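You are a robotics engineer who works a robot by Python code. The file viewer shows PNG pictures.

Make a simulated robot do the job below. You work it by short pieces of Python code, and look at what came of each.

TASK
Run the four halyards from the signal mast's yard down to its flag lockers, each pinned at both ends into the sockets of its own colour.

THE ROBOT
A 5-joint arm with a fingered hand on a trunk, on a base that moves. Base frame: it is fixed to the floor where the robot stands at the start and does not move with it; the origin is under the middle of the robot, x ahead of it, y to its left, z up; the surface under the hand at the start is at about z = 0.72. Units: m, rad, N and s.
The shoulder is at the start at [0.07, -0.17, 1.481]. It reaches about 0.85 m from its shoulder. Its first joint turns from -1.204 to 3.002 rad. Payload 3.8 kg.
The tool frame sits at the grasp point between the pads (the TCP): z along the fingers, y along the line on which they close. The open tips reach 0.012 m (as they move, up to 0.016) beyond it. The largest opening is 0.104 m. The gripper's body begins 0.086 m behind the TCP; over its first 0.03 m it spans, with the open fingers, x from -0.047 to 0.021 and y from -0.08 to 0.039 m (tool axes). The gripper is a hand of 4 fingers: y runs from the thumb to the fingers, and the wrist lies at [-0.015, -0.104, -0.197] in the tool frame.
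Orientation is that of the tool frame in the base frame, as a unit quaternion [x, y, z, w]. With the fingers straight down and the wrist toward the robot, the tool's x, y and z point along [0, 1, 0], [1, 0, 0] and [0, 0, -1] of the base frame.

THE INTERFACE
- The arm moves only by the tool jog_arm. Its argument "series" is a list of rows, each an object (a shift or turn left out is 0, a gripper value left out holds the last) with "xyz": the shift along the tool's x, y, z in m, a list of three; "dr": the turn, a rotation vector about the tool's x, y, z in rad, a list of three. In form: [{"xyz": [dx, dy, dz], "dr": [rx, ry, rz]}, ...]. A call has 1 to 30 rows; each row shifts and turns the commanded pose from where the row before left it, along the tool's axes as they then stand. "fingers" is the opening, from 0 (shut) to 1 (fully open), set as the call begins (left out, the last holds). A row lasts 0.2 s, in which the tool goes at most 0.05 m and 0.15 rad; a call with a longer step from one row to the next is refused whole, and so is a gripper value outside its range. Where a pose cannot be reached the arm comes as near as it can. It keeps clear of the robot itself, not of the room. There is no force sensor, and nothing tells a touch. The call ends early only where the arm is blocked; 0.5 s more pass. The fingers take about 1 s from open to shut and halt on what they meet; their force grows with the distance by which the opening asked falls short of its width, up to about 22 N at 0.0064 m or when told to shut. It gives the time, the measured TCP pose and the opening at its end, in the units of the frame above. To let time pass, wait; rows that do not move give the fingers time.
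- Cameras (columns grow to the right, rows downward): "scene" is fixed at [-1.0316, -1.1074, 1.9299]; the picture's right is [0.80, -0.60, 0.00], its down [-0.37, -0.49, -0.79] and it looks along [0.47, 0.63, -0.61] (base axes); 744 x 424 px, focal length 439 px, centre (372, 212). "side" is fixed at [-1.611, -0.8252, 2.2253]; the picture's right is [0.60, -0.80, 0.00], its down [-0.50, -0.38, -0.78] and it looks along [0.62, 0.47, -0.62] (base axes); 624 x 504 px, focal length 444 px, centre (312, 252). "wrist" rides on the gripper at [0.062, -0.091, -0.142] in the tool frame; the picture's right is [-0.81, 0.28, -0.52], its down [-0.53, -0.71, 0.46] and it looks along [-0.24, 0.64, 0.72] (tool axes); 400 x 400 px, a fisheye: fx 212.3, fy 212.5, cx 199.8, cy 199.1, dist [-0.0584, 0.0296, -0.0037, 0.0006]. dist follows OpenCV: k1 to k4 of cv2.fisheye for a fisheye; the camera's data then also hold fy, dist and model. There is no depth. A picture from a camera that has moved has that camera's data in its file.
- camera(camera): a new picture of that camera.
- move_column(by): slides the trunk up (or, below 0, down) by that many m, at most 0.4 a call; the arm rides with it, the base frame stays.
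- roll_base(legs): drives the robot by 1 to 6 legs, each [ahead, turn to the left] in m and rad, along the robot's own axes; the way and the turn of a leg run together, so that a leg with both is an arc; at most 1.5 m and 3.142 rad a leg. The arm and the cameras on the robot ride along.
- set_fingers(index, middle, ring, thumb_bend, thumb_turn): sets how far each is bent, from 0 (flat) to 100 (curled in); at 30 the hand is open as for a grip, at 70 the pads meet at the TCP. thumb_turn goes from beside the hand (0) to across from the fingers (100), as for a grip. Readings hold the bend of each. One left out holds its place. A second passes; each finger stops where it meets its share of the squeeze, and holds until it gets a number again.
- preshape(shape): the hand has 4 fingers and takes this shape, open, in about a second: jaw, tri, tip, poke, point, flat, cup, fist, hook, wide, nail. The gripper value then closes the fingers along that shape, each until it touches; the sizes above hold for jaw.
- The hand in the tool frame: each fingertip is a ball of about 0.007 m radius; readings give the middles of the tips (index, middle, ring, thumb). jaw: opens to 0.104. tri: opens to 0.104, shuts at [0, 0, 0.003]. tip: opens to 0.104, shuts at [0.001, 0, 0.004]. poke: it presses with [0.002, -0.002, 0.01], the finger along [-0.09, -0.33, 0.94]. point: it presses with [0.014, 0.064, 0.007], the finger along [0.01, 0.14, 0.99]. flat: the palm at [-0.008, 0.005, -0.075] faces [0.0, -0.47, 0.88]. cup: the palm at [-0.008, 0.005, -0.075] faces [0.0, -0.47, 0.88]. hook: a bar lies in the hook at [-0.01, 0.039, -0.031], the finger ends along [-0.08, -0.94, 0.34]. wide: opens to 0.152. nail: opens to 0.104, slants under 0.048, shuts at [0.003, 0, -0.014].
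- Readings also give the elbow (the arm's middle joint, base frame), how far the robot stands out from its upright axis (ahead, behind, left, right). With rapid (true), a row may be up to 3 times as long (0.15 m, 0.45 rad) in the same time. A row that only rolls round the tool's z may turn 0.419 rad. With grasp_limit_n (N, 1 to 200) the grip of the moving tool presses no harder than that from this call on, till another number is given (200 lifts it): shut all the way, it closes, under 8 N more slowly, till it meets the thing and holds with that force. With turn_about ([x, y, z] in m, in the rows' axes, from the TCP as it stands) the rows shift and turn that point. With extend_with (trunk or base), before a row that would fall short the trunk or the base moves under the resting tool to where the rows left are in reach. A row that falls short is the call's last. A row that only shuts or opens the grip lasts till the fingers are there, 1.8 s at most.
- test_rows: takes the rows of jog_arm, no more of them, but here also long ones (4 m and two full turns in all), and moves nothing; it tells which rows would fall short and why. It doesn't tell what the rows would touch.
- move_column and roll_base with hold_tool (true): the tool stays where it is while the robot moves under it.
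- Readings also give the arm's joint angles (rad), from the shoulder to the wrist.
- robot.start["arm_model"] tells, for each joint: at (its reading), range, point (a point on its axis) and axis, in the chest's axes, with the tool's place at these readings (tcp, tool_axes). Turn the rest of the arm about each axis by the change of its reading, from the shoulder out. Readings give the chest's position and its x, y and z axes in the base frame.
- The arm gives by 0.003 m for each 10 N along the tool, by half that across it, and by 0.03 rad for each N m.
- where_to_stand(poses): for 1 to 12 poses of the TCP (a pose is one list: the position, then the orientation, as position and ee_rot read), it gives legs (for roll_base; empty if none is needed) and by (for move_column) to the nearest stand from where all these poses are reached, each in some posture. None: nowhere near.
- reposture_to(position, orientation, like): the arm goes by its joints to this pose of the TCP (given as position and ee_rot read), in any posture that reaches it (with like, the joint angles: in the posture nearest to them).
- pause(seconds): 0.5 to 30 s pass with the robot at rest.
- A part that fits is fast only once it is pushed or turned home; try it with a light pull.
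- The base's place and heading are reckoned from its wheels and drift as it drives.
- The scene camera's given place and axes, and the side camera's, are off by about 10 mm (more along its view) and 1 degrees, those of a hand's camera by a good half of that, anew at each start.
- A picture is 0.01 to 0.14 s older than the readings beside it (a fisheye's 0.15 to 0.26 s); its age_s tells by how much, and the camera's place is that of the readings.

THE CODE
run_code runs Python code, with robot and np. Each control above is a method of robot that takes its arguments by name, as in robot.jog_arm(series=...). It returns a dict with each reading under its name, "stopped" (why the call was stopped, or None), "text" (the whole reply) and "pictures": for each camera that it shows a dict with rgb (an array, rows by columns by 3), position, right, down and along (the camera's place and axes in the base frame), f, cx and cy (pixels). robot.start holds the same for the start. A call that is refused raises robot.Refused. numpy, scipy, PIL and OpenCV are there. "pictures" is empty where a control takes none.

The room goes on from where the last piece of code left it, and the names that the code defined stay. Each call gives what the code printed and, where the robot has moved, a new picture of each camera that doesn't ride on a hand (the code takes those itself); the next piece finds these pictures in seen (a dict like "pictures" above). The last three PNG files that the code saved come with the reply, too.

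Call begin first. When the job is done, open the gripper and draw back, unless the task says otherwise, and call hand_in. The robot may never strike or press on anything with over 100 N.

Request:
begin()

```text
The code runs in /workdir/runs/start0.
clock: 0.0
position: [0.4075, -0.6429, 1.1247]
ee_rot: [0.707, 0.707, 0.0, 0.001]
width: 0.1036
shape: jaw
bend: [30.0, 30.0, 30.0, 30.0, 97.0]
fingertips: [[0.0059, 0.0586, 0.0018], [-0.011, 0.059, 0.0046], [-0.0283, 0.0589, 0.0004], [-0.0002, -0.0591, 0.0022]]
joint angles: [-0.925, 1.756, 0.0, 1.091, 0.0, 0.48, 1.756]
elbow: [0.1369, -0.504, 1.4926]
trunk travel left (down, up): [-0.934, 0.006]
robot x, y, heading: [-0.0009, -0.0021, 0.004]
stands out: [0.484, 0.272, 0.309, 0.707]
chest position: [0.0001, 0.0001, 1.4809]
chest axes: [[1.0, 0.0, 0.0], [0.0, 1.0, 0.0003], [0.0, -0.0003, 1.0]]
at 0 s; pictures: scene, side
```

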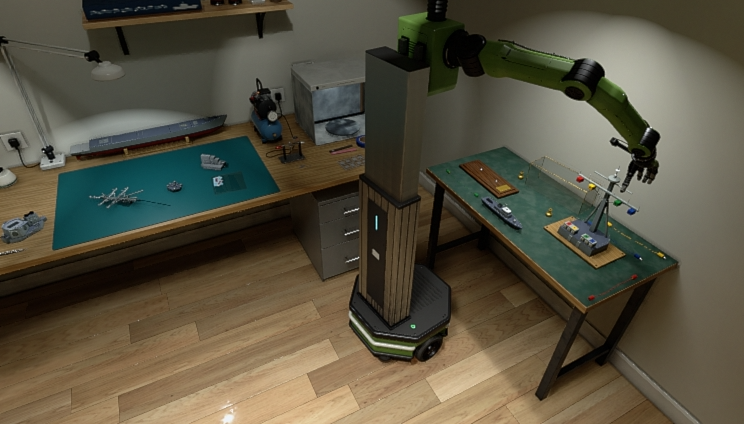

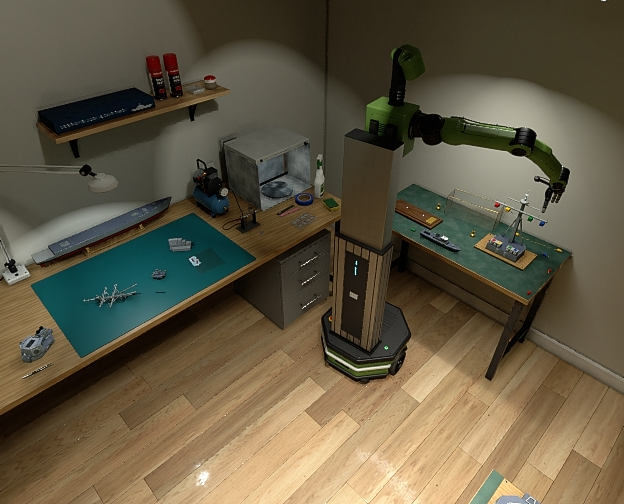

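```python
import numpy as np, cv2
from PIL import Image
print({k:(v if k!='pictures' else list(v.keys())) for k,v in robot.start.items()})
def save(img,name,scale=1,box=None):
    im=Image.fromarray(np.asarray(img).astype(np.uint8))
    if box: im=im.crop(box)
    if scale!=1: im=im.resize((int(im.width*scale),int(im.height*scale)),Image.LANCZOS)
    im.save(name)
P=robot.start['pictures']
save(P['scene']['rgb'],'a.png',4,(420,120,700,330))
save(P['side']['rgb'],'b.png',5,(380,160,590,320))
w=robot.camera(camera='wrist')
print(w['text'])
print({k:v for k,v in w['pictures']['wrist'].items() if k!='rgb'})
save(w['pictures']['wrist']['rgb'],'c.png',2.5)
```

```text
{'stopped': None, 'text': 'clock: 0.0\nposition: [0.4075, -0.6429, 1.1247]\nee_rot: [0.707, 0.707, 0.0, 0.001]\nwidth: 0.1036\nshape: jaw\nbend: [30.0, 30.0, 30.0, 30.0, 97.0]\nfingertips: [[0.0059, 0.0586, 0.0018], [-0.011, 0.059, 0.0046], [-0.0283, 0.0589, 0.0004], [-0.0002, -0.0591, 0.0022]]\njoint angles: [-0.925, 1.756, 0.0, 1.091, 0.0, 0.48, 1.756]\nelbow: [0.1369, -0.504, 1.4926]\ntrunk travel left (down, up): [-0.934, 0.006]\nrobot x, y, heading: [-0.0009, -0.0021, 0.004]\nstands out: [0.484, 0.272, 0.309, 0.707]\nchest position: [0.0001, 0.0001, 1.4809]\nchest axes: [[1.0, 0.0, 0.0], [0.0, 1.0, 0.0003], [0.0, -0.0003, 1.0]]', 'clock': 0.0, 'position': [0.4075, -0.6429, 1.1247], 'ee_rot': [0.707, 0.707, 0.0, 0.001], 'width': 0.1036, 'shape': 'jaw', 'bend': [30.0, 30.0, 30.0, 30.0, 97.0], 'fingertips': [[0.0059, 0.0586, 0.0018], [-0.011, 0.059, 0.0046], [-0.0283, 0.0589, 0.0004], [-0.0002, -0.0591, 0.0022]], 'joint angles': [-0.925, 1.756, 0.0, 1.091, 0.0, 0.48, 1.756], 'elbow': [0.1369, -0.504, 1.4926], 'trunk travel left (down, up)': [-0.934, 0.006], 'robot x, y, heading': [-0.0009, -0.0021, 0.004], 'stands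 out': [0.484, 0.272, 0.309, 0.707], 'chest position': [0.0001, 0.0001, 1.4809], 'chest axes': [[1.0, 0.0, 0.0], [0.0, 1.0, 0.0003], [0.0, -0.0003, 1.0]], 'pictures': ['scene', 'wrist', 'side'], 'arm_model': {'at': [-0.92502, 1.7558, 0.0, 1.09135, 0.0, 0.47962, 1.75563], 'range': [[-1.15192, 2.96706], [-0.40143, 2.56563], [0.0, 0.0], [0.03491, 2.51327], [0.0, 0.0], [-2.00713, 2.00713], [-3.00197, 3.00197]], 'point': [[0.07, -0.0999, 0.0001], [0.07, -0.1691, 0.0001], [0.0849, -0.2692, 0.0114], [0.1377, -0.5028, 0.0141], [0.1879, -0.5698, -0.0317], [0.3039, -0.6573, -0.1584], [0.337, -0.6573, -0.2023]], 'axis': [[0.0, -1.0, 0.0003], [-0.6019, 0.0003, 0.7986], [0.0, 0.0, 0.0], [0.785, 0.1841, 0.5915], [0.0, 0.0, 0.0], [0.785, 0.1841, 0.5915], [0.6019, -0.0002, -0.7986]], 'slides': [False, False, False, False, False, False, False], 'tcp': [0.4083, -0.6423, -0.3556], 'tool_axes': [[-0.0001, 1.0, -0.0003], [1.0, 0.0001, 0.0], [0.0, -0.0003, -1.0]]}}
taken
{'position': array([ 0.3178, -0.5804,  1.2678]), 'right': array([ 0.2752, -0.8105,  0.517 ]), 'down': array([-0.7125, -0.5329, -0.4563]), 'along': array([ 0.6454, -0.2428, -0.7242]), 'f': 212.3, 'cx': 199.8, 'cy': 199.1, 'fy': 212.5, 'dist': array([-0.0584,  0.0296, -0.0037,  0.0006]), 'model': 'fisheye', 'age_s': 0.223}
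at 0 s; pictures: a.png, b.png, c.png
```

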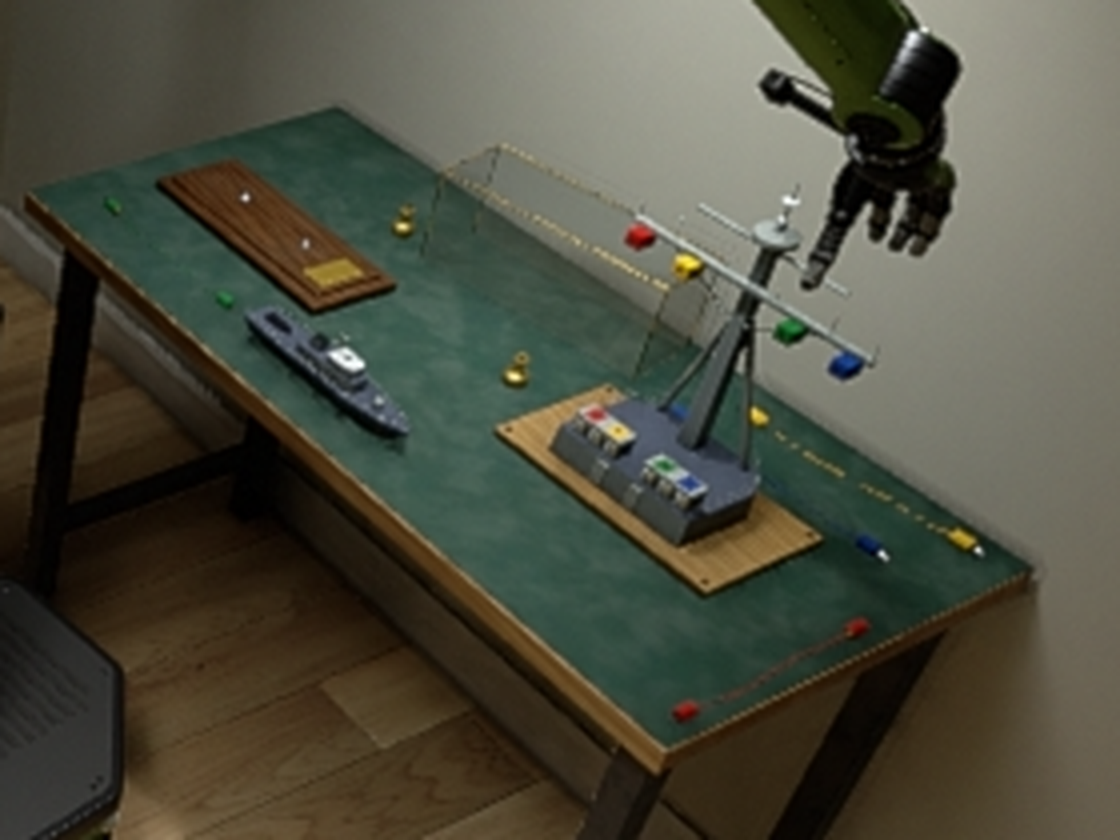

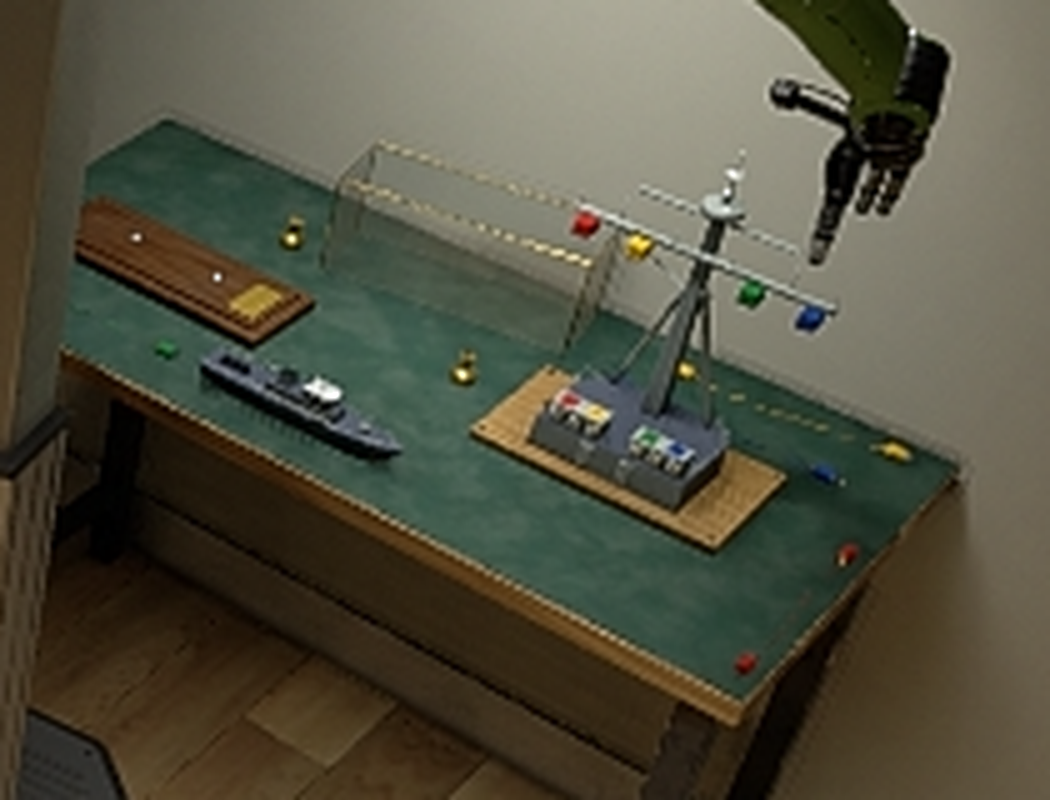

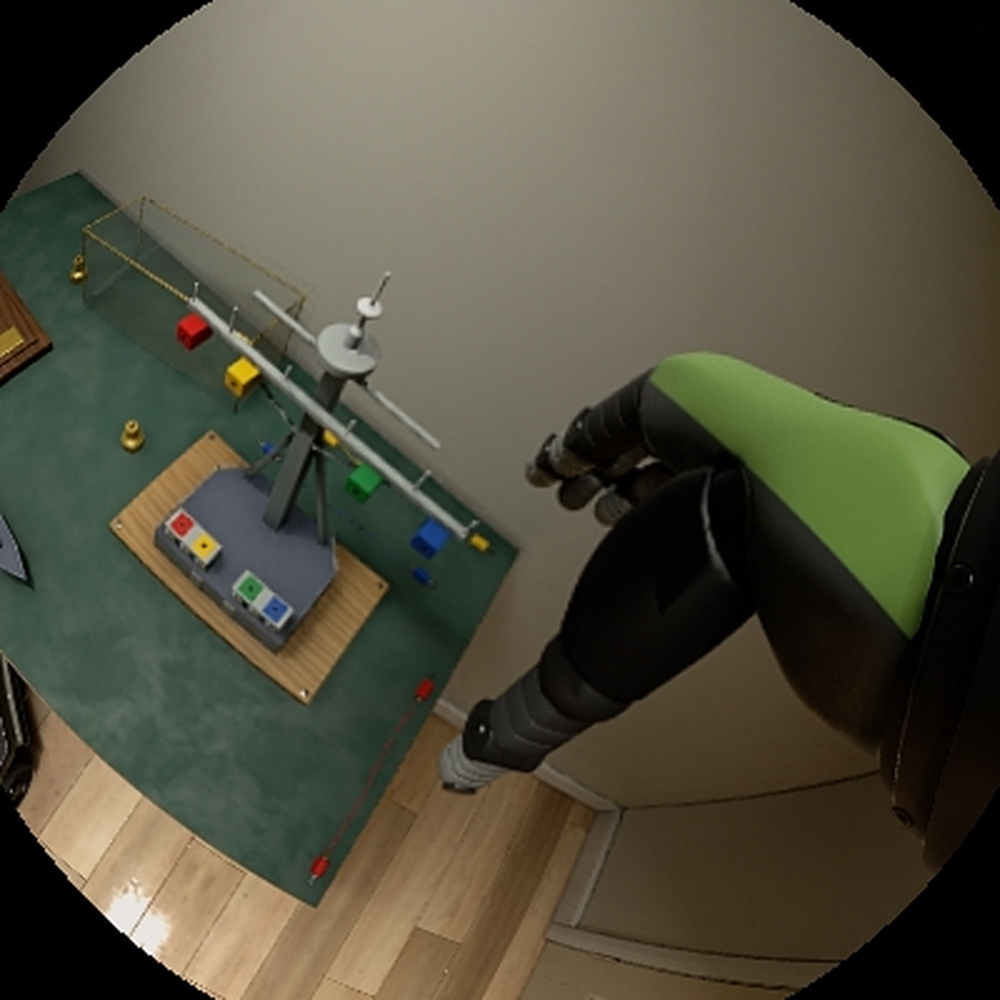

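```python
from scipy.spatial.transform import Rotation as Rot
from scipy.optimize import least_squares
np.set_printoptions(precision=4,suppress=True,linewidth=160)
def camR(c): 
    R=np.array([c['right'],c['down'],c['along']],float).T
    U,_,Vt=np.linalg.svd(R); return U@Vt
def ray(c,u,v):
    R=camR(c)
    if c.get('model')=='fisheye':
        x=(u-c['cx'])/c['f']; y=(v-c['cy'])/c['fy']; td=np.hypot(x,y); k=c['dist']; t=td
        for _ in range(20):
            t=t-(t*(1+k[0]*t**2+k[1]*t**4+k[2]*t**6+k[3]*t**8)-td)/(1+3*k[0]*t**2+5*k[1]*t**4+7*k[2]*t**6+9*k[3]*t**8)
        s=np.sin(t)/max(td,1e-12); d=np.array([x*s,y*s,np.cos(t)])
    else:
        d=np.array([(u-c['cx'])/c['f'],(v-c['cy'])/c['f'],1.]); d/=np.linalg.norm(d)
    return np.array(c['position'],float),R@d
def proj(c,p):
    p=np.asarray(p,float); q=(p-np.array(c['position']))@camR(c)
    if c.get('model')=='fisheye':
        r=np.hypot(q[...,0],q[...,1]); t=np.arctan2(r,q[...,2]); k=c['dist']
        td=t*(1+k[0]*t**2+k[1]*t**4+k[2]*t**6+k[3]*t**8); s=td/np.maximum(r,1e-12)
        return np.stack([c['cx']+c['f']*q[...,0]*s,c['cy']+c['fy']*q[...,1]*s],-1)
    return np.stack([c['cx']+c['f']*q[...,0]/q[...,2],c['cy']+c['f']*q[...,1]/q[...,2]],-1)
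def tri(obs):
    A=np.zeros((3,3));b=np.zeros(3)
    for c,u,v in obs:
        o,d=ray(c,u,v); M=np.eye(3)-np.outer(d,d); A+=M;b+=M@o
    p=np.linalg.solve(A,b)
    return p,[np.round(proj(c,p)-[u,v],1).tolist() for c,u,v in obs]
def onz(c,u,v,z):
    o,d=ray(c,u,v); return o+d*(z-o[2])/d[2]
S0=P['scene'];D0=P['side'];W0=w['pictures']['wrist']
def s_(x,y): return (S0,420+x/4-.5,120+y/4-.5)
def d_(x,y): return (D0,380+x/5-.5,160+y/5-.5)
def w_(x,y): return (W0,x/2.5-.5,y/2.5-.5)
pts={'yR':[s_(640,236),d_(585,223),w_(193,331)],
'yY':[s_(687,267),d_(638,246),w_(243,377)],
'yG':[s_(790,331),d_(751,293),w_(364,482)],
'yB':[s_(846,366),d_(810,318),w_(431,538)],
'lR':[s_(595,414),d_(568,400),w_(182,524)],
'lY':[s_(620,432),d_(595,414),w_(204,546)],
'lG':[s_(662,466),d_(648,438),w_(250,587)],
'lB':[s_(689,484),d_(677,450),w_(275,608)],
'r1':[s_(686,711),d_(745,663),w_(319,866)],
'r2':[s_(856,628),d_(846,555),w_(424,689)],
'b1':[s_(869,545),d_(823,473),w_(422,576)],
'y1':[s_(962,540),d_(893,451),w_(479,542)],
'y2':[s_(757,416),d_(686,371),w_(331,437)],
'top':[s_(797,187),d_(743,152),w_(387,273)],
'tc1':[s_(664,755),d_(740,705),w_(316,906)],
'tc2':[s_(1032,568),d_(960,470),w_(518,550)],
'tc3':[s_(335,107),d_(168,120),w_(78,172)],
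}
for k,o in pts.items(): print(k,*tri(o))
for n,xy in dict(g1=(112,206),g2=(225,299),b2=(678,412),tc4=(26,192),brass1=(403,230),brass2=(515,378),ship1=(250,318),ship2=(408,432)).items(): print(n,onz(*s_(*xy),0.725))
```

```text
yR [ 0.5726 -0.3995  0.9449] [[0.6, -4.8], [-0.8, 3.0], [1.7, 2.0]]
yY [ 0.5693 -0.4582  0.9386] [[1.0, -4.7], [-0.8, 3.4], [1.4, 0.9]]
yG [ 0.5476 -0.5824  0.9402] [[1.8, -4.7], [-0.3, 3.7], [-1.2, -0.3]]
yB [ 0.5329 -0.6449  0.9438] [[2.0, -5.0], [0.1, 3.7], [-2.4, 0.0]]
lR [ 0.5008 -0.4507  0.7741] [[1.2, -4.3], [-0.7, 3.2], [0.5, 0.6]]
lY [ 0.4962 -0.4826  0.7726] [[1.0, -4.3], [-0.6, 3.2], [0.7, 0.5]]
lG [ 0.4867 -0.5414  0.7719] [[2.0, -4.4], [-0.8, 3.5], [-0.3, 0.3]]
lB [ 0.4821 -0.5732  0.7731] [[1.9, -4.6], [-0.7, 3.6], [-0.2, 0.3]]
r1 [ 0.2657 -0.7235  0.7169] [[2.4, -4.8], [-0.4, 3.8], [-1.1, 0.3]]
r2 [ 0.5044 -0.7597  0.709 ] [[2.5, -5.0], [-0.1, 3.7], [-1.7, 0.4]]
b1 [ 0.6367 -0.7045  0.7045] [[2.3, -5.2], [0.1, 3.8], [-1.8, 0.3]]
y1 [ 0.7271 -0.7565  0.7023] [[2.5, -5.6], [0.4, 3.9], [-2.2, 0.6]]
y2 [ 0.7529 -0.5182  0.694 ] [[1.9, -4.4], [-1.1, 3.3], [0.2, 0.6]]
top [ 0.6368 -0.5118  1.0394] [[3.7, -5.8], [-1.8, 3.5], [-1.5, 3.0]]
tc1 [ 0.2181 -0.7374  0.7041] [[3.0, -5.0], [-0.2, 4.0], [-1.9, 0.3]]
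tc2 [ 0.7585 -0.8196  0.6903] [[3.3, -5.2], [-0.1, 3.2], [-2.3, 1.0]]
tc3 [0.8935 0.2151 0.718 ] [[0.4, -4.3], [-0.1, 1.7], [-0.1, 2.6]]
g1 [0.4125 0.1786 0.725 ]
g2 [ 0.3749 -0.0482  0.725 ]
b2 [ 0.6106 -0.4891  0.725 ]
tc4 [0.3475 0.2691 0.725 ]
brass1 [ 0.6641 -0.0794  0.725 ]
brass2 [ 0.52   -0.3463  0.725 ]
ship1 [ 0.3697 -0.0919  0.725 ]
ship2 [ 0.348  -0.3348  0.725 ]
at 0 s; pictures: none, as the robot has not moved
```

```python
AM=robot.start['arm_model']
JI=[0,1,3,5,6]
Q0=np.array(AM['at'])[JI]; QR=np.array(AM['range'])[JI]
JP=np.array(AM['point'])[JI]; JA=np.array(AM['axis'])[JI]; JA=JA/np.linalg.norm(JA,axis=1)[:,None]
T0p=np.array(AM['tcp']); T0R=np.array(AM['tool_axes']).T
U,_,Vt=np.linalg.svd(T0R);T0R=U@Vt
def rotm(a,t):
    K=np.array([[0,-a[2],a[1]],[a[2],0,-a[0]],[-a[1],a[0],0]]); return np.eye(3)+np.sin(t)*K+(1-np.cos(t))*K@K
def Rz(t): return rotm([0,0,1],t)
def Rx(t): return rotm([1,0,0],t)
def Ry(t): return rotm([0,1,0],t)
def fk_chest(q,full=False):
    R=np.eye(3);t=np.zeros(3);pts=[]
    for i in range(5):
        pts.append(R@JP[i]+t)
        Ri=rotm(JA[i],q[i]-Q0[i]); ti=JP[i]-Ri@JP[i]
        t=R@ti+t; R=R@Ri
    if full: return R@T0p+t,R@T0R,np.array(pts)
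    return R@T0p+t,R@T0R
def fk(q,h,base=(0,0,0),full=False):
    o=fk_chest(q,True); B=Rz(base[2]); t=np.array([base[0],base[1],h])
    if full: return B@o[0]+t,B@o[1],o[2]@B.T+t
    return B@o[0]+t,B@o[1]
def rv(R): return Rot.from_matrix(R).as_rotvec()
HMAX=1.4869;HMIN=0.547
def ik(p,R,base=(0,0,0),q0=None,h0=1.3,fixh=False,wr=0.2):
    q0=Q0 if q0 is None else np.array(q0)
    def f(x):
        pp,RR=fk(x[:5],h0 if fixh else x[5],base)
        return np.r_[pp-p,wr*rv(RR@R.T),1e-5*(x[5]-h0)]
    lo=np.r_[QR[:,0],HMIN];hi=np.r_[QR[:,1],HMAX]
    x0=np.clip(np.r_[q0,h0],lo+1e-4,hi-1e-4)
    s=least_squares(f,x0,bounds=(lo,hi),xtol=1e-9,ftol=1e-10,max_nfev=80)
    return s.x,np.linalg.norm(s.fun[:3]),np.linalg.norm(s.fun[3:6])/wr
print(fk(Q0,1.4809,full=True))
print(fk(np.array([0,0,0,0,0.]),1.4809,full=True))
Rdown=np.array([[0,1,0],[1,0,0],[0,0,-1.]]).T
r=robot.test_rows(series=[{'xyz':[0,0,0.1]}]);print(r['text'])
r=robot.test_rows(series=[{'xyz':[0.1,0,0]}]);print(r['text'])
r=robot.test_rows(series=[{'xyz':[0,-0.1,0]}]);print(r['text'])
r=robot.test_rows(series=[{'dr':[0,0.3,0]}]);print(r['text']);print(r.keys())
for d in ([0,0,-.1],[0,.1,0],[-.1,0,0],[0.1,0,0],[0,-.1,0]):
    print(d,ik(np.array([0.4075,-0.6429,1.1247])+d,Rdown,h0=1.48))
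```

```text
(array([ 0.4083, -0.6423,  1.1253]), array([[-0.0001,  1.    ,  0.    ],
       [ 1.    ,  0.0001, -0.0003],
       [-0.0003, -0.    , -1.    ]]), array([[ 0.07  , -0.0999,  1.481 ],
       [ 0.07  , -0.1691,  1.481 ],
       [ 0.1377, -0.5028,  1.495 ],
       [ 0.3039, -0.6573,  1.3225],
       [ 0.337 , -0.6573,  1.2786]]))
(array([ 0.0347, -0.1543,  0.6377]), array([[ 0.0001,  0.7986, -0.6019],
       [ 1.    , -0.0002, -0.0002],
       [-0.0003, -0.6019, -0.7986]]), array([[ 0.07  , -0.0999,  1.481 ],
       [ 0.07  , -0.1691,  1.481 ],
       [ 0.0997, -0.1692,  1.1415],
       [ 0.0701, -0.1693,  0.858 ],
       [ 0.0701, -0.1693,  0.803 ]]))
would fall short: row 1 (row 1: the arm can't take that pose from this posture; short by 0.097 m and 0.0 rad; the last pose is in reach with the trunk moved by -0.1 m; with extend_with the robot looks for a place from which the rows are in reach)
fingertips at the last pose, as now bent (base frame): [[0.466, -0.637, 1.022], [0.467, -0.654, 1.021], [0.467, -0.671, 1.025], [0.349, -0.643, 1.023]]
would fall short: row 1 (row 1: the arm can't take that pose from this posture; short by 0.097 m and 0.0 rad; no clear posture reaches the last pose from here; with extend_with the robot looks for a place from which the rows are in reach)
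fingertips at the last pose, as now bent (base frame): [[0.466, -0.537, 1.122], [0.467, -0.554, 1.121], [0.467, -0.571, 1.125], [0.349, -0.543, 1.123]]
would fall short: row 1 (row 1: the arm can't take that pose from this posture; short by 0.098 m and 0.0 rad; no clear posture reaches the last pose from here; it does with the base -0.1 m ahead and 0.0 to the left; with extend_with the robot looks for a place from which the rows are in reach)
fingertips at the last pose, as now bent (base frame): [[0.366, -0.637, 1.122], [0.367, -0.654, 1.121], [0.367, -0.671, 1.125], [0.249, -0.643, 1.123]]
would fall short: row 1 (row 1: the arm can't take that pose from this posture; short by 0.001 m and 0.297 rad; the last pose is in reach with the trunk moved by -0.1 m; with extend_with the robot looks for a place from which the rows are in reach)
fingertips at the last pose, as now bent (base frame): [[0.466, -0.636, 1.124], [0.467, -0.652, 1.118], [0.467, -0.669, 1.117], [0.349, -0.642, 1.123]]
dict_keys(['stopped', 'text', 'would fall short', 'fingertips at the last pose, as now bent (base frame)', 'pictures'])
[0, 0, -0.1] (array([-0.925 ,  1.7541,  1.0893,  0.4819,  1.7541,  1.3805]), np.float64(9.96719900959934e-10), np.float64(2.28129166553703e-09))
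[0, 0.1, 0] (array([-0.905 ,  1.7664,  1.3847,  0.2611,  1.7751,  1.4869]), np.float64(0.028519335825112704), np.float64(0.07387292742816992))
[-0.1, 0, 0] (array([-0.9378,  1.5957,  0.915 ,  0.7808,  1.6135,  1.4869]), np.float64(0.027654221252060452), np.float64(0.12703311075187457))
[0.1, 0, 0] (array([-0.9249,  2.0414,  0.8524,  0.7188,  2.0415,  1.3505]), np.float64(7.393674603515542e-10), np.float64(1.9999027598180773e-09))
[0, -0.1, 0] (array([-0.9267,  1.921 ,  0.3562,  1.1865,  1.9176,  1.2748]), np.float64(0.005090114415590327), np.float64(0.02812359099127667))
at 0 s; pictures: scene, side
```

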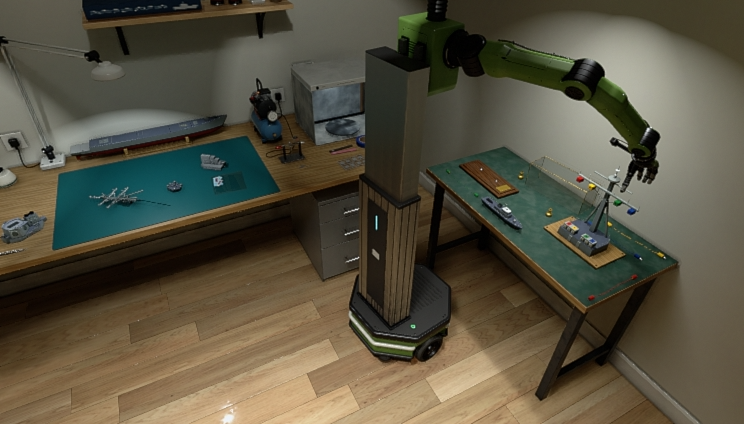

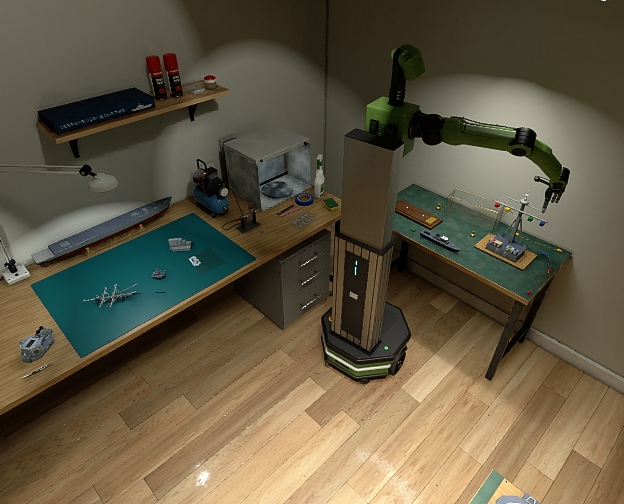

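```python
for ax in ([0,0,1],[0,0,-1],[1,0,0],[-1,0,0],[0,1,0],[0,-1,0]):
    r=robot.test_rows(series=[{'xyz':list(0.004*np.array(ax,float))}]*30);print(ax,r['would fall short'][:400])
print(robot.where_to_stand(poses=[[0.27,-0.72,0.73,0.707,0.707,0,0]])['text'])
print(robot.where_to_stand(poses=[[0.73,-0.75,0.73,0.707,0.707,0,0]])['text'])
print([m for m in dir(robot) if not m.startswith('_')])
```

```text
[0, 0, 1] row 2, 4, 6, 8, 10, 12, 14, 16, 17, 19, 20, 22, 23, 25, 27, 28, 30 (row 2: the arm can't take that pose from this posture; short by 0.005 m and 0.0 rad; no clear posture reaches the last pose from here; with extend_with the robot looks for a place from which the rows are in reach)
[0, 0, -1] row 2, 4, 6, 8, 10, 12, 14, 16, 18, 20, 22, 24, 26, 28, 30 (row 2: the arm can't take that pose from this posture; short by 0.006 m and 0.0 rad; the last pose is in reach with the trunk moved by -0.35 m; with extend_with the robot looks for a place from which the rows are in reach)
[1, 0, 0] row 2, 4, 6, 8, 10, 12, 14, 16, 18, 20, 22, 24, 26, 28, 30 (row 2: the arm can't take that pose from this posture; short by 0.005 m and 0.0 rad; no clear posture reaches the last pose from here; with extend_with the robot looks for a place from which the rows are in reach)
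[-1, 0, 0] row 2, 4, 6, 8, 10, 12, 14, 16, 18, 20, 22, 24, 26, 28, 30 (row 2: the arm can't take that pose from this posture; short by 0.005 m and 0.0 rad; no clear posture reaches the last pose from here; with extend_with the robot looks for a place from which the rows are in reach)
[0, 1, 0] row 2, 4, 6, 8, 10, 12, 14, 16, 18, 20, 22, 24, 26, 28, 30 (row 2: the arm can't take that pose from this posture; short by 0.005 m and 0.0 rad; no clear posture reaches the last pose from here; with extend_with the robot looks for a place from which the rows are in reach)
[0, -1, 0] row 2, 4, 6, 8, 10, 12, 14, 16, 18, 20, 22, 24, 26, 28, 30 (row 2: the arm can't take that pose from this posture; short by 0.005 m and 0.0 rad; no clear posture reaches the last pose from here; with extend_with the robot looks for a place from which the rows are in reach)
legs: [[0.0, 1.326], [-0.3092, 0.0], [0.0, -1.326]]
by: -0.3
legs: [[0.0, -1.405], [0.4562, 0.0], [0.0, 1.667]]
by: -0.4
['Refused', 'start']
at 0 s; pictures: scene, side
```

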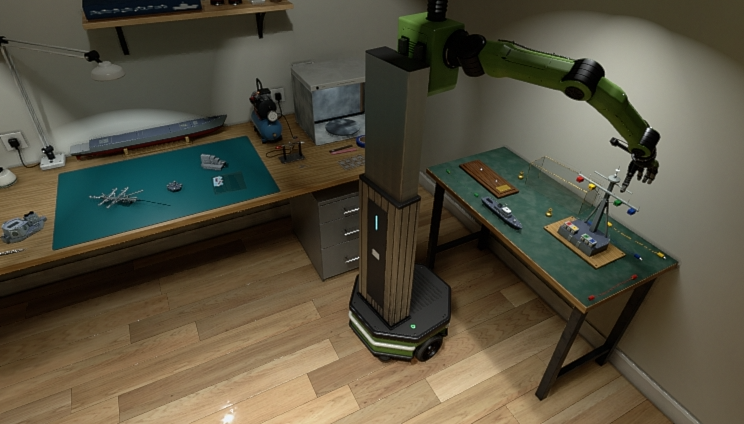

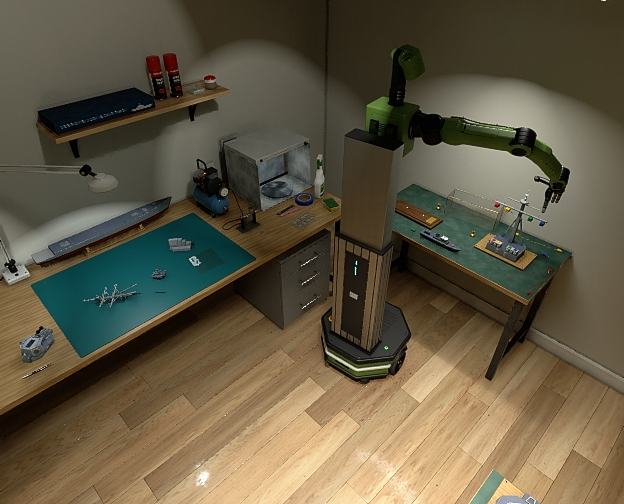

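```python
ST={'r':robot.start}
def upd(r):
    if 'position' in r: ST['r']=r
    return r
def pose(r=None):
    r=r or ST['r']; return np.array(r['position']),Rot.from_quat(r['ee_rot']).as_matrix()
def qnow(r=None):
    r=r or ST['r']; return np.array(r['joint angles'])[JI]
def hnow(r=None):
    r=r or ST['r']; return r['chest position'][2]
def bnow(r=None):
    r=r or ST['r']; return np.array(r['robot x, y, heading'])
def brief(r=None):
    r=r or ST['r']; p,R=pose(r)
    print('t',r['clock'],'p',p,'rot',r['ee_rot'],'q',qnow(r),'chest',r['chest position'],'base',bnow(r),'w',r['width'],'stop',r['stopped'])
brief()
r=upd(robot.jog_arm(series=[{'xyz':[0,0,0.004]}]*5));print(r['text'])
r=upd(robot.jog_arm(series=[{'xyz':[0,0,0.02]}]*1));brief()
r=upd(robot.jog_arm(series=[{'xyz':[0,0,0.02]}]*1));brief()
```

```text
t 0.0 p [ 0.4075 -0.6429  1.1247] rot [0.707, 0.707, 0.0, 0.001] q [-0.925  1.756  1.091  0.48   1.756] chest [0.0001, 0.0001, 1.4809] base [-0.0009 -0.0021  0.004 ] w 0.1036 stop None
clock: 0.6
position: [0.4055, -0.6422, 1.1219]
ee_rot: [0.707, 0.707, 0.0, 0.001]
width: 0.1036
shape: jaw
bend: [30.0, 30.0, 30.0, 30.0, 97.0]
fingertips: [[0.0059, 0.0586, 0.0018], [-0.011, 0.059, 0.0046], [-0.0283, 0.0589, 0.0004], [-0.0002, -0.0591, 0.0022]]
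joint angles: [-0.925, 1.749, 0.0, 1.098, 0.0, 0.471, 1.749]
elbow: [0.1367, -0.5058, 1.4957]
out of reach, approached as far as the arm can: row 2 (row 2: the arm can't take that pose from this posture; short by 0.005 m and 0.0 rad)
joints allow a turn about the tool's z of: [0.0, 0.0]
trunk travel left (down, up): [-0.934, 0.006]
robot x, y, heading: [-0.0009, -0.0021, 0.004]
stands out: [0.482, 0.272, 0.309, 0.706]
chest position: [0.0001, 0.0001, 1.4809]
chest axes: [[1.0, 0.0, 0.0], [0.0, 1.0, 0.0003], [0.0, -0.0003, 1.0]]
t 1.0 p [ 0.4054 -0.6408  1.1203] rot [0.707, 0.707, 0.0, 0.001] q [-0.925  1.747  1.103  0.466  1.747] chest [0.0002, 0.0002, 1.4809] base [-0.0009 -0.0021  0.004 ] w 0.1036 stop None
t 1.5 p [ 0.4056 -0.6388  1.1191] rot [0.708, 0.706, -0.001, 0.001] q [-0.925  1.745  1.112  0.457  1.745] chest [0.0002, 0.0001, 1.4809] base [-0.0009 -0.0021  0.004 ] w 0.1036 stop None
at 2 s; pictures: scene, side
```

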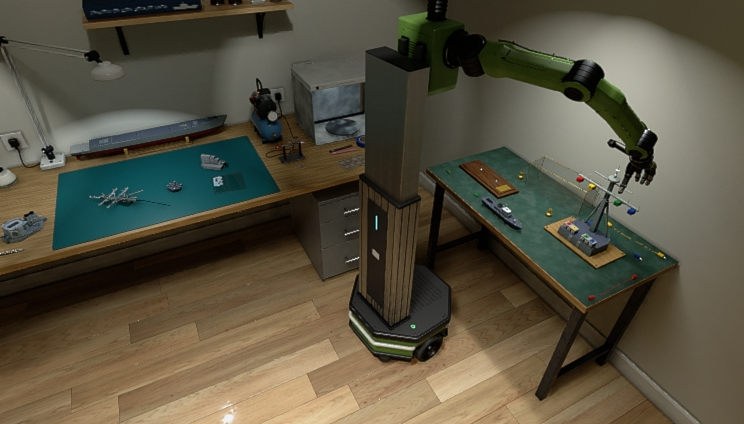

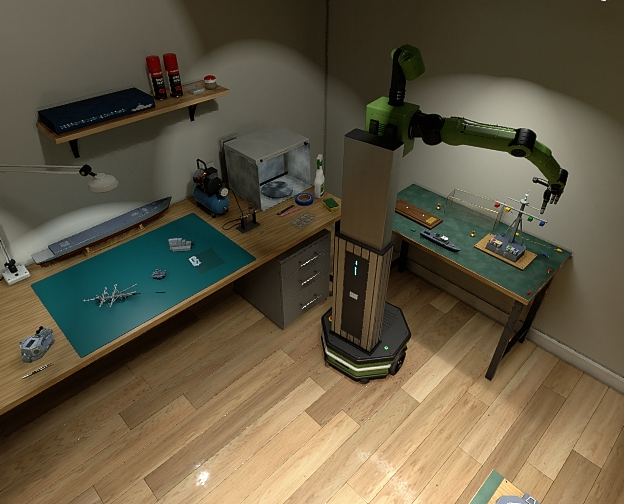

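```python
LOG=[]
def upd(r):
    if 'position' in r:
        ST['r']=r; LOG.append({k:r[k] for k in ('clock','position','ee_rot','joint angles','chest position','chest axes') if k in r})
    return r
def chest(r=None):
    r=r or ST['r']; R=np.array(r['chest axes']).T; U,_,Vt=np.linalg.svd(R); return np.array(r['chest position']),U@Vt
def bnow(r=None):
    t,R=chest(r); return np.array([t[0],t[1],np.arctan2(R[1,0],R[0,0])])
def rows_from_qs(qs):
    rows=[];p0,R0=fk_chest(qs[0])
    for q in qs[1:]:
        p,R=fk_chest(q); rows.append({'xyz':(R0.T@(p-p0)).tolist(),'dr':rv(R0.T@R).tolist()}); p0,R0=p,R
    return rows
def nsteps(qa,qb,dl,da):
    qs=np.linspace(qa,qb,21);L=0;A=0;p0,R0=fk_chest(qs[0])
    for q in qs[1:]:
        p,R=fk_chest(q);L=max(L,np.linalg.norm(p-p0));A=max(A,np.linalg.norm(rv(R0.T@R)));p0,R0=p,R
    return int(max(1,np.ceil(20*L/dl),np.ceil(20*A/da),np.ceil(np.abs(qb-qa).max()/0.12)))
def short(r):
    return [ (k,v) for k,v in r.items() if 'reach' in k or 'short' in k or 'block' in k]
def goq(qt,dl=0.025,da=0.08,tol=0.006,it=4,verbose=True):
    qt=np.array(qt,float)
    for k in range(it):
        q=qnow()
        if np.abs(q-qt).max()<tol: break
        n=nsteps(q,qt,dl,da); qs=np.linspace(q,qt,n+1)[:31]
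        r=upd(robot.jog_arm(series=rows_from_qs(qs)))
        if verbose and (short(r) or r['stopped']): print('  goq:',short(r),r['stopped'])
        if r['stopped']: break
    return ST['r']
def col(dz,**k):
    r=upd(robot.move_column(by=float(dz),**k))
    if r['stopped']: print('col stopped',r['stopped'])
    return r
SHOTS=[]
def shot(name=None,scale=2.5,wait=True,box=None):
    if wait: upd(robot.pause(seconds=0.5))
    c=robot.camera(camera='wrist')['pictures']['wrist']; c=dict(c); c['pose']=pose(); c['q']=qnow(); c['h']=hnow(); c['base']=bnow(); c['tips']=np.array(ST['r']['fingertips']);c['id']=len(SHOTS)
    SHOTS.append(c)
    if name: save(c['rgb'],name,scale,box)
    return c
c=shot()
q=qnow()+[0,0,0.3,0,0]
print(fk(q,hnow()))
goq(q);brief();print(fk(qnow(),hnow(),bnow()),pose())
c=shot('a.png')
p,R=pose();print(R.T@(c['position']-p),R.T@camR(c))
print(onz(D0,490,472,0.75),onz(W0,612/2.5,815/2.5,0.0),onz(W0,550/2.5,935/2.5,0.0),onz(S0,700,424,0),onz(S0,612,355,0),onz(S0,541,399,0),onz(S0,604,362,0),onz(S0,430,268,0))
```

```text
(array([ 0.3967, -0.4987,  1.0896]), array([[-0.168 ,  0.9832, -0.0714],
       [ 0.9573,  0.18  ,  0.2262],
       [ 0.2353, -0.0304, -0.9714]]))
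t 4.3 p [ 0.3974 -0.4995  1.0882] rot [0.637, 0.761, 0.063, -0.101] q [-0.927  1.751  1.412  0.454  1.751] chest [-0.0, 0.0002, 1.4807] base [-0.      0.0002  0.    ] w 0.1036 stop None
(array([ 0.3978, -0.4988,  1.0899]), array([[-0.1656,  0.9834, -0.0741],
       [ 0.9582,  0.1782,  0.2237],
       [ 0.2332, -0.034 , -0.9718]])) (array([ 0.3974, -0.4995,  1.0882]), array([[-0.1673,  0.9832, -0.0735],
       [ 0.9577,  0.1798,  0.2248],
       [ 0.2342, -0.0328, -0.9716]]))
[ 0.0629 -0.0904 -0.1428] [[-0.8097 -0.5331 -0.2453]
 [ 0.2753 -0.7142  0.6435]
 [-0.5183  0.4535  0.7251]]
[-0.704 -0.874  0.75 ] [ 0.6054 -1.7212  0.    ] [ 0.1795 -1.6109  0.    ] [ 0.7043 -1.21   -0.    ] [ 0.7243 -0.7869  0.    ] [ 0.2396 -0.7164  0.    ] [ 0.6545 -0.7847  0.    ] [0.409  0.2193 0.    ]
at 5 s; pictures: scene, side, a.png
```

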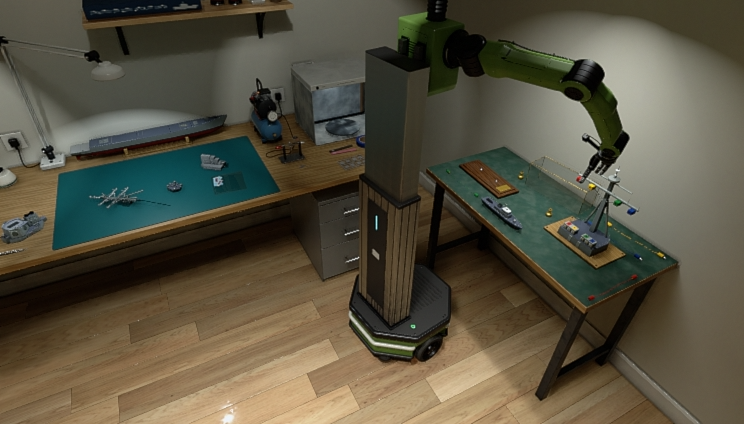

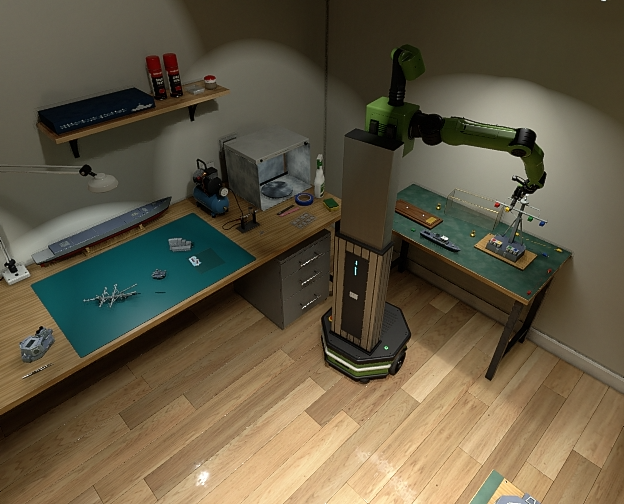

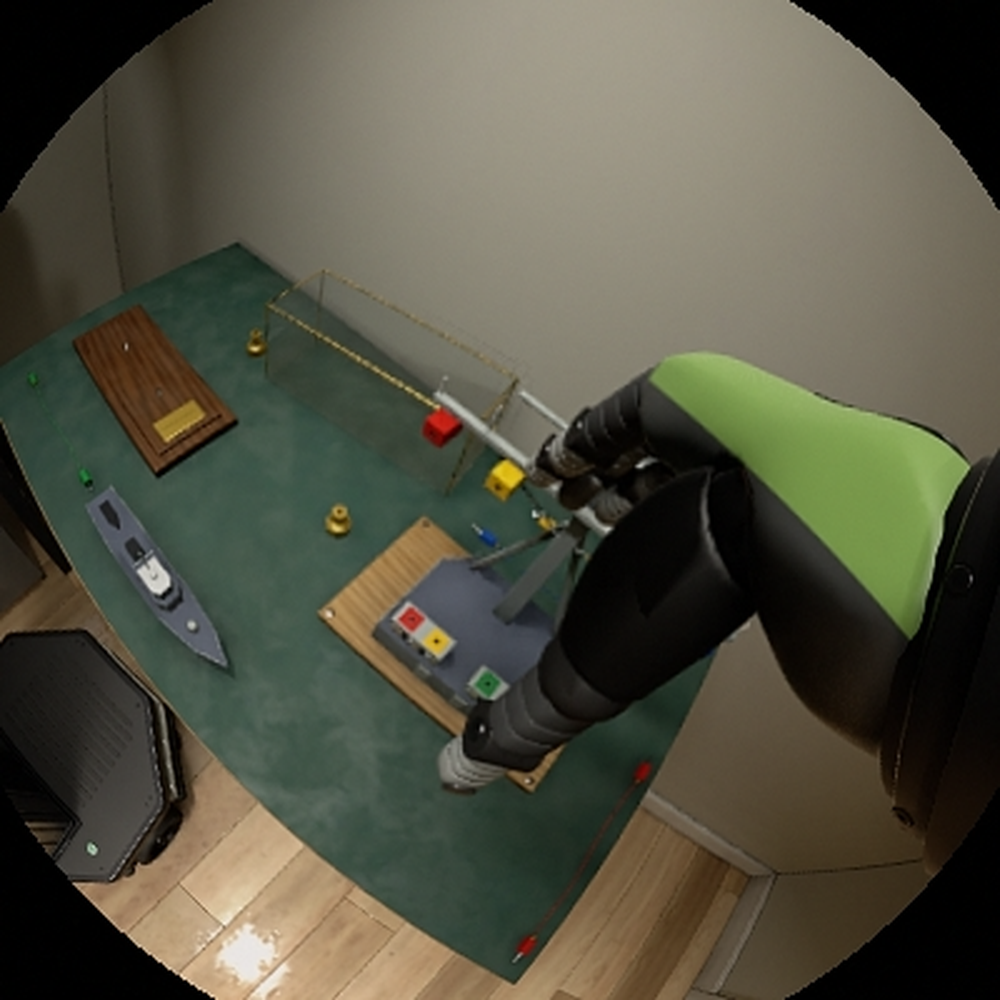

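```python
W1=SHOTS[-1]
def w1(x,y): return (W1,x/2.5-.5,y/2.5-.5)
for k,o in {'yR':[w_(193,331),w1(441,427)],'yY':[w_(243,377),w1(505,479)],'lR':[w_(182,524),w1(411,619)],'lY':[w_(204,546),w1(436,641)],'lG':[w_(250,587),w1(488,684)],'r1':[w_(319,866),w1(527,944)],'r2':[w_(424,689),w1(642,772)],
 'tc1':[w_(316,906),w1(514,982)],'tc3':[w_(78,172),w1(238,242)],'case1':[w_(85,232),w1(270,306)],'case2':[w_(145,198),w1(325,271)],'case3':[w_(304,298),w1(517,380)],'b2':[w_(266,447),w1(486,538)],'y2':[w_(331,437),w1(546,522)],'scr1':[w_(118,525),w1(329,612)],'scr2':[w_(212,437),w1(427,523)],'scr3':[w_(304,693),w1(529,781)]}.items(): print(k,*tri(o))
for n,xy in dict(g1=(33,380),g2=(86,477),ship1=(100,495),ship2=(232,672),st1=(74,343),st2=(137,307),st3=(237,422),st4=(160,473),br1=(256,348),br2=(338,525),case_a=(266,375),case_b=(447,492)).items(): print(n,onz(*w1(*xy),0.725))
```

```text
yR [ 0.5522 -0.4087  0.9713] [[-0.2, 0.5], [0.2, -0.5]]
yY [ 0.5449 -0.4666  0.9691] [[-0.2, 0.5], [0.2, -0.5]]
lR [ 0.4881 -0.4576  0.8067] [[-0.1, 0.4], [0.2, -0.4]]
lY [ 0.4844 -0.4868  0.8035] [[-0.1, 0.3], [0.1, -0.3]]
lG [ 0.4729 -0.545   0.8121] [[-0.2, 0.5], [0.2, -0.4]]
r1 [ 0.2705 -0.7195  0.7407] [[0.1, -0.2], [-0.1, 0.2]]
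r2 [ 0.4961 -0.7536  0.7405] [[-0.1, 0.3], [0.1, -0.3]]
tc1 [ 0.2242 -0.7364  0.7227] [[0.0, -0.0], [-0.0, 0.0]]
tc3 [0.876  0.1918 0.7476] [[-0.0, 0.2], [0.0, -0.2]]
case1 [ 0.6606 -0.126   0.8723] [[-0.1, 0.3], [0.1, -0.3]]
case2 [ 0.7878 -0.1007  0.8506] [[-0.1, 0.3], [0.1, -0.3]]
case3 [ 0.7742 -0.4041  0.8589] [[-0.1, 0.2], [0.1, -0.2]]
b2 [ 0.6315 -0.4714  0.7705] [[-0.4, 0.9], [0.4, -0.9]]
y2 [ 0.7218 -0.5212  0.7349] [[-0.1, 0.3], [0.1, -0.3]]
scr1 [ 0.4672 -0.383   0.7463] [[0.0, -0.0], [-0.0, 0.0]]
scr2 [ 0.6134 -0.4085  0.7557] [[-0.1, 0.2], [0.1, -0.2]]
scr3 [ 0.4287 -0.6382  0.7448] [[-0.1, 0.2], [0.1, -0.2]]
g1 [0.4383 0.2048 0.725 ]
g2 [ 0.4039 -0.0279  0.725 ]
ship1 [ 0.4015 -0.0659  0.725 ]
ship2 [ 0.3583 -0.3375  0.725 ]
st1 [0.5287 0.2174 0.725 ]
st2 [0.651  0.2005 0.725 ]
st3 [ 0.5961 -0.1275  0.725 ]
st4 [ 0.4756 -0.1064  0.725 ]
br1 [ 0.7124 -0.0435  0.725 ]
br2 [ 0.564  -0.3245  0.725 ]
case_a [ 0.6824 -0.0964  0.725 ]
case_b [ 0.6847 -0.3997  0.725 ]
at 5 s; pictures: none, as the robot has not moved
```

```python
TH=-np.radians(8.6); TO=np.array([0.224,-0.736,0]); TR=Rz(TH)
def toT(p): return (np.asarray(p,float)-TO)@TR
def frT(p): return np.asarray(p,float)@TR.T+TO
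for n,p in dict(yR=[0.5522,-0.4087,0.9713],yY=[0.5449,-0.4666,0.9691],lR=[0.4881,-0.4576,0.8067],lG=[0.4729,-0.545,0.8121],tc3=[0.876,0.1918,0.7476],c1=[0.6606,-0.126,0.8723],c3=[0.7742,-0.4041,0.8589],s1=[0.4672,-0.383,0.7463],s2=[0.6134,-0.4085,0.7557],s3=[0.4287,-0.6382,0.7448],top=[0.6368,-0.5118,1.0394],sh1=[0.4015,-0.0659,0],sh2=[0.3583,-0.3375,0],st1=[0.5287,0.2174,0],st3=[0.5961,-0.1275,0],br1=[0.7124,-0.0435,0],br2=[.564,-.3245,0]).items(): print(n,toT(p))
def sd_box(P,lo,hi):
    lo=np.array(lo);hi=np.array(hi);d=np.maximum(lo-P,P-hi); return np.linalg.norm(np.maximum(d,0),axis=-1)+np.minimum(d.max(-1),0)
def sd_cap(P,a,b,r):
    a=np.array(a,float);b=np.array(b,float);t=np.clip(((P-a)@(b-a))/((b-a)@(b-a)),0,1); return np.linalg.norm(P-a-t[:,None]*(b-a),axis=-1)-r
BOX={'table':([0,0,0.64],[0.54,1.04,0.725]),'wall':([0.54,-2,0],[1,3,3]),
 'board':([0.175,0.115,0.7],[0.35,0.40,0.745]),'house':([0.20,0.165,0.7],[0.345,0.35,0.80]),'lockers':([0.20,0.18,0.7],[0.24,0.335,0.815]),
 'case':([0.33,0.39,0.7],[0.52,0.72,0.875]),'ship':([0.045,0.40,0.7],[0.11,0.71,0.80]),'stand':([0.14,0.64,0.7],[0.30,1.0,0.76]),
 'br1':([0.355,0.735,0.7],[0.405,0.785,0.775]),'br2':([0.245,0.43,0.7],[0.30,0.485,0.775]),
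 'yard':([0.26,0.10,0.955],[0.32,0.41,1.02])}
CAP={'mast':([0.30,0.255,0.8],[0.32,0.255,1.02],0.03),'top':([0.32,0.255,1.0],[0.33,0.255,1.11],0.035),'yard2':([0.35,0.15,1.02],[0.35,0.36,1.02],0.012)}
def sdf(P,skip=()):
    P=toT(P); o={}
    for k,(lo,hi) in BOX.items():
        if k not in skip: o[k]=sd_box(P,lo,hi)
    for k,(a,b,r) in CAP.items():
        if k not in skip: o[k]=sd_cap(P,a,b,r)
    return o
def hand_spheres(open_=1.0):
    S=[];y=0.007+0.052*open_
    for x in (0.006,-0.011,-0.028):
        S+=[(x,y,0.003,0.008),(x,y+0.003+0.012*(1-open_),-0.018,0.010),(x+0.002,0.06-0.025*(1-open_),-0.04,0.012),(x+0.003,0.045-0.008*(1-open_),-0.065,0.014)]
    S+=[(0,-y,0.002,0.008),(0,-y-0.006*(1-open_),-0.018,0.010),(0,-0.056+0.028*(1-open_),-0.04,0.013),(0,-0.05+0.012*(1-open_),-0.065,0.018),(0,-0.045,-0.09,0.022)]
    S+=[(0.0,0.015,-0.09,0.026),(-0.026,0.015,-0.09,0.026),(-0.013,-0.025,-0.11,0.04),(-0.015,-0.06,-0.14,0.05),(-0.015,-0.104,-0.197,0.055),(0.062,-0.091,-0.142,0.025),(0.03,-0.09,-0.15,0.025)]
    return np.array(S)
def body(q,h,base,open_=1.0):
    p,R,J=fk(q,h,base,True); H=hand_spheres(open_)
    P=[H[:,:3]@R.T+p];r=[H[:,3]]
    P.append(np.linspace(J[1],J[2],6));r.append(np.full(6,0.065))
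    P.append(np.linspace(J[2],J[3],6));r.append(np.array([0.065,0.06,0.055,0.05,0.05,0.055]))
    return np.vstack(P),np.concatenate(r)
def clear(q,h,base,open_=1.0,skip=()):
    P,r=body(q,h,base,open_); o=sdf(P,skip); k=min(o,key=lambda k:(o[k]-r).min()); return round(float((o[k]-r).min()),4),k,int((o[k]-r).argmin())
def clearv(q,h,base,open_=1.0,skip=()):
    P,r=body(q,h,base,open_); o=sdf(P,skip); return np.min(list(o.values()),0)-r
def selfv(q):
    # distance of forearm and hand from the trunk axis (chest frame)
    P,r=body(q,0,(0,0,0)); P=np.vstack([P[:-12],P[-6:]]); r=np.r_[r[:-12],r[-6:]]
    return sd_box(P,[-0.2,-0.11,-1.4],[0.12,0.11,0.4])-r
def pathclear(qa,ha,qb,hb,base,open_=1.0,skip=(),n=25):
    return min(clear(np.array(qa)+(np.array(qb)-qa)*t,ha+(hb-ha)*t,base,open_,skip) for t in np.linspace(0,1,n))
CAMP=np.array([0.0629,-0.0904,-0.1428]); CAMR=np.array([[-0.8097,-0.5331,-0.2453],[0.2753,-0.7142,0.6435],[-0.5183,0.4535,0.7251]])
def plan_view(target,campos,base=None,q0=None,h0=None,marg=0.035,aim=(-0.35,0.0,1),wq=0.01,fixh=False,open_=1.0):
    base=bnow() if base is None else base; q0=qnow() if q0 is None else np.array(q0); h0=hnow() if h0 is None else h0
    a=CAMR@(np.array(aim)/np.linalg.norm(aim)); target=np.array(target)
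    def f(x):
        h=h0 if fixh else x[5]
        p,R=fk(x[:5],h,base); c=p+R@CAMP; d=target-c; d/=np.linalg.norm(d)
        return np.r_[c-campos,0.15*(R@a-d),wq*(x[:5]-q0),0.02*(x[5]-h0),10*np.minimum(clearv(x[:5],h,base,open_)-marg,0),10*np.minimum(selfv(x[:5])-0.03,0)]
    lo=np.r_[QR[:,0]+0.06,0.9];hi=np.r_[QR[:,1]-0.06,HMAX]
    s=least_squares(f,np.clip(np.r_[q0,h0],lo+1e-4,hi-1e-4),bounds=(lo,hi),max_nfev=60)
    x=s.x.copy()
    if fixh: x[5]=h0
    p,R=fk(x[:5],x[5],base); c=p+R@CAMP; d=target-c
    print('view q',x,'cam',toT(c),'tcp',toT(p),'dist',round(np.linalg.norm(d),3),'aimerr',round(np.degrees(np.arccos((R@a)@d/np.linalg.norm(d)))),clear(x[:5],x[5],base,open_))
    return x
print(clear(qnow(),hnow(),bnow()))
x1=plan_view(frT([0.27,0.26,0.93]),frT([0.07,0.28,0.98]))
x2=plan_view(frT([0.22,0.26,0.81]),frT([0.13,0.28,1.0]))
x3=plan_view(frT([0.16,0.03,0.73]),frT([0.10,0.06,0.95]))
x4=plan_view(frT([0.42,0.15,0.73]),frT([0.38,0.02,1.0]))
x5=plan_view(frT([0.08,0.83,0.73]),frT([0.08,0.83,1.0]))
```

```text
yR [0.2756 0.3727 0.9713]
yY [0.277  0.3144 0.9691]
lR [0.2195 0.3148 0.8067]
lG [0.2175 0.2261 0.8121]
tc3 [0.5059 1.0149 0.7476]
c1 [0.3405 0.6684 0.8723]
c3 [0.4944 0.4104 0.8589]
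s1 [0.1877 0.3854 0.7463]
s2 [0.336  0.382  0.7557]
s3 [0.1878 0.1273 0.7448]
top [0.3746 0.2834 1.0394]
sh1 [0.0753 0.6891 0.    ]
sh2 [0.0732 0.4141 0.    ]
st1 [0.1587 0.9882 0.    ]
st3 [0.2769 0.6573 0.    ]
br1 [0.3794 0.7577 0.    ]
br2 [0.2746 0.4577 0.    ]
(0.0753, 'yard', 8)
view q [-0.4567  1.1373  1.4651 -0.1599  1.9412  1.2868] cam [0.0878 0.2758 0.9999] tcp [0.1987 0.2195 0.8693] dist 0.196 aimerr 14 (0.0351, 'yard', 2)
view q [-1.0919  1.9082  1.5078 -0.2562  2.4361  1.2721] cam [0.1185 0.2823 1.0057] tcp [0.1781 0.1943 0.86  ] dist 0.222 aimerr 4 (0.0349, 'lockers', 0)
view q [-1.0919  2.0016  0.5465  0.9604  0.9808  1.0508] cam [0.0874 0.0574 0.9473] tcp [0.215  0.0217 0.825 ] dist 0.231 aimerr 7 (0.04, 'yard', 18)
view q [-1.0502  2.0181  0.4032  0.7821  2.942   0.9935] cam [0.2026 0.0908 1.0025] tcp [0.2656 0.0152 0.8514] dist 0.354 aimerr 18 (0.0339, 'yard', 22)
view q [-0.4221  2.5056  2.4533 -0.183   2.942   1.0139] cam [0.0285 0.5895 1.0084] tcp [0.0912 0.6122 0.8408] dist 0.371 aimerr 14 (0.0349, 'ship', 8)
at 5 s; pictures: none, as the robot has not moved
```

```python
def goh(h,tol=0.0007):
    while abs(h-hnow())>tol:
        d=np.clip(h-hnow(),-0.4,0.4); r=col(d)
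        if r['stopped'] or abs(d)<0.4: break
def moveto(x,marg=0.02,open_=1.0,skip=(),dry=False,**kw):
    q=qnow();h=hnow();b=bnow();best=None
    c0=min(clear(q,h,b,open_,skip)[0],clear(x[:5],x[5],b,open_,skip)[0]); m=min(marg,c0-0.002)
    hs=sorted(set([h,x[5]]+list(np.arange(max(h,x[5]),HMAX,0.04))+[HMAX-0.002]))
    for hm in hs:
        c=min(pathclear(q,h,q,hm,b,open_,skip,8),pathclear(q,hm,x[:5],hm,b,open_,skip),pathclear(x[:5],hm,x[:5],x[5],b,open_,skip,8))
        if c[0]>=m: best=hm;break
    if best is None: print('NO PATH',c); return False
    if dry: print('path via h',best,c); return True
    goh(best);goq(x[:5],**kw)
    if np.abs(qnow()-x[:5]).max()>0.03: print('did not arrive',qnow(),x[:5]); return False
    goh(x[5]); return True
if moveto(x1):
    brief();shot('a.png')
if moveto(x2):
    brief();shot('b.png')
```

```text
t 12.7 p [ 0.4547 -0.5481  0.8705] rot [0.875, 0.382, 0.297, -0.005] q [-0.459  1.141  1.471 -0.166  1.946] chest [0.0005, -0.0006, 1.2856] base [ 0.0005 -0.0006  0.    ] w 0.1035 stop None
t 17.9 p [ 0.4301 -0.5708  0.8613] rot [0.879, 0.476, 0.024, -0.011] q [-1.094  1.913  1.506 -0.253  2.435] chest [-0.0003, -0.0007, 1.2715] base [-0.0003 -0.0007  0.    ] w 0.1035 stop None
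at 18 s; pictures: scene, side, a.png, b.png
```

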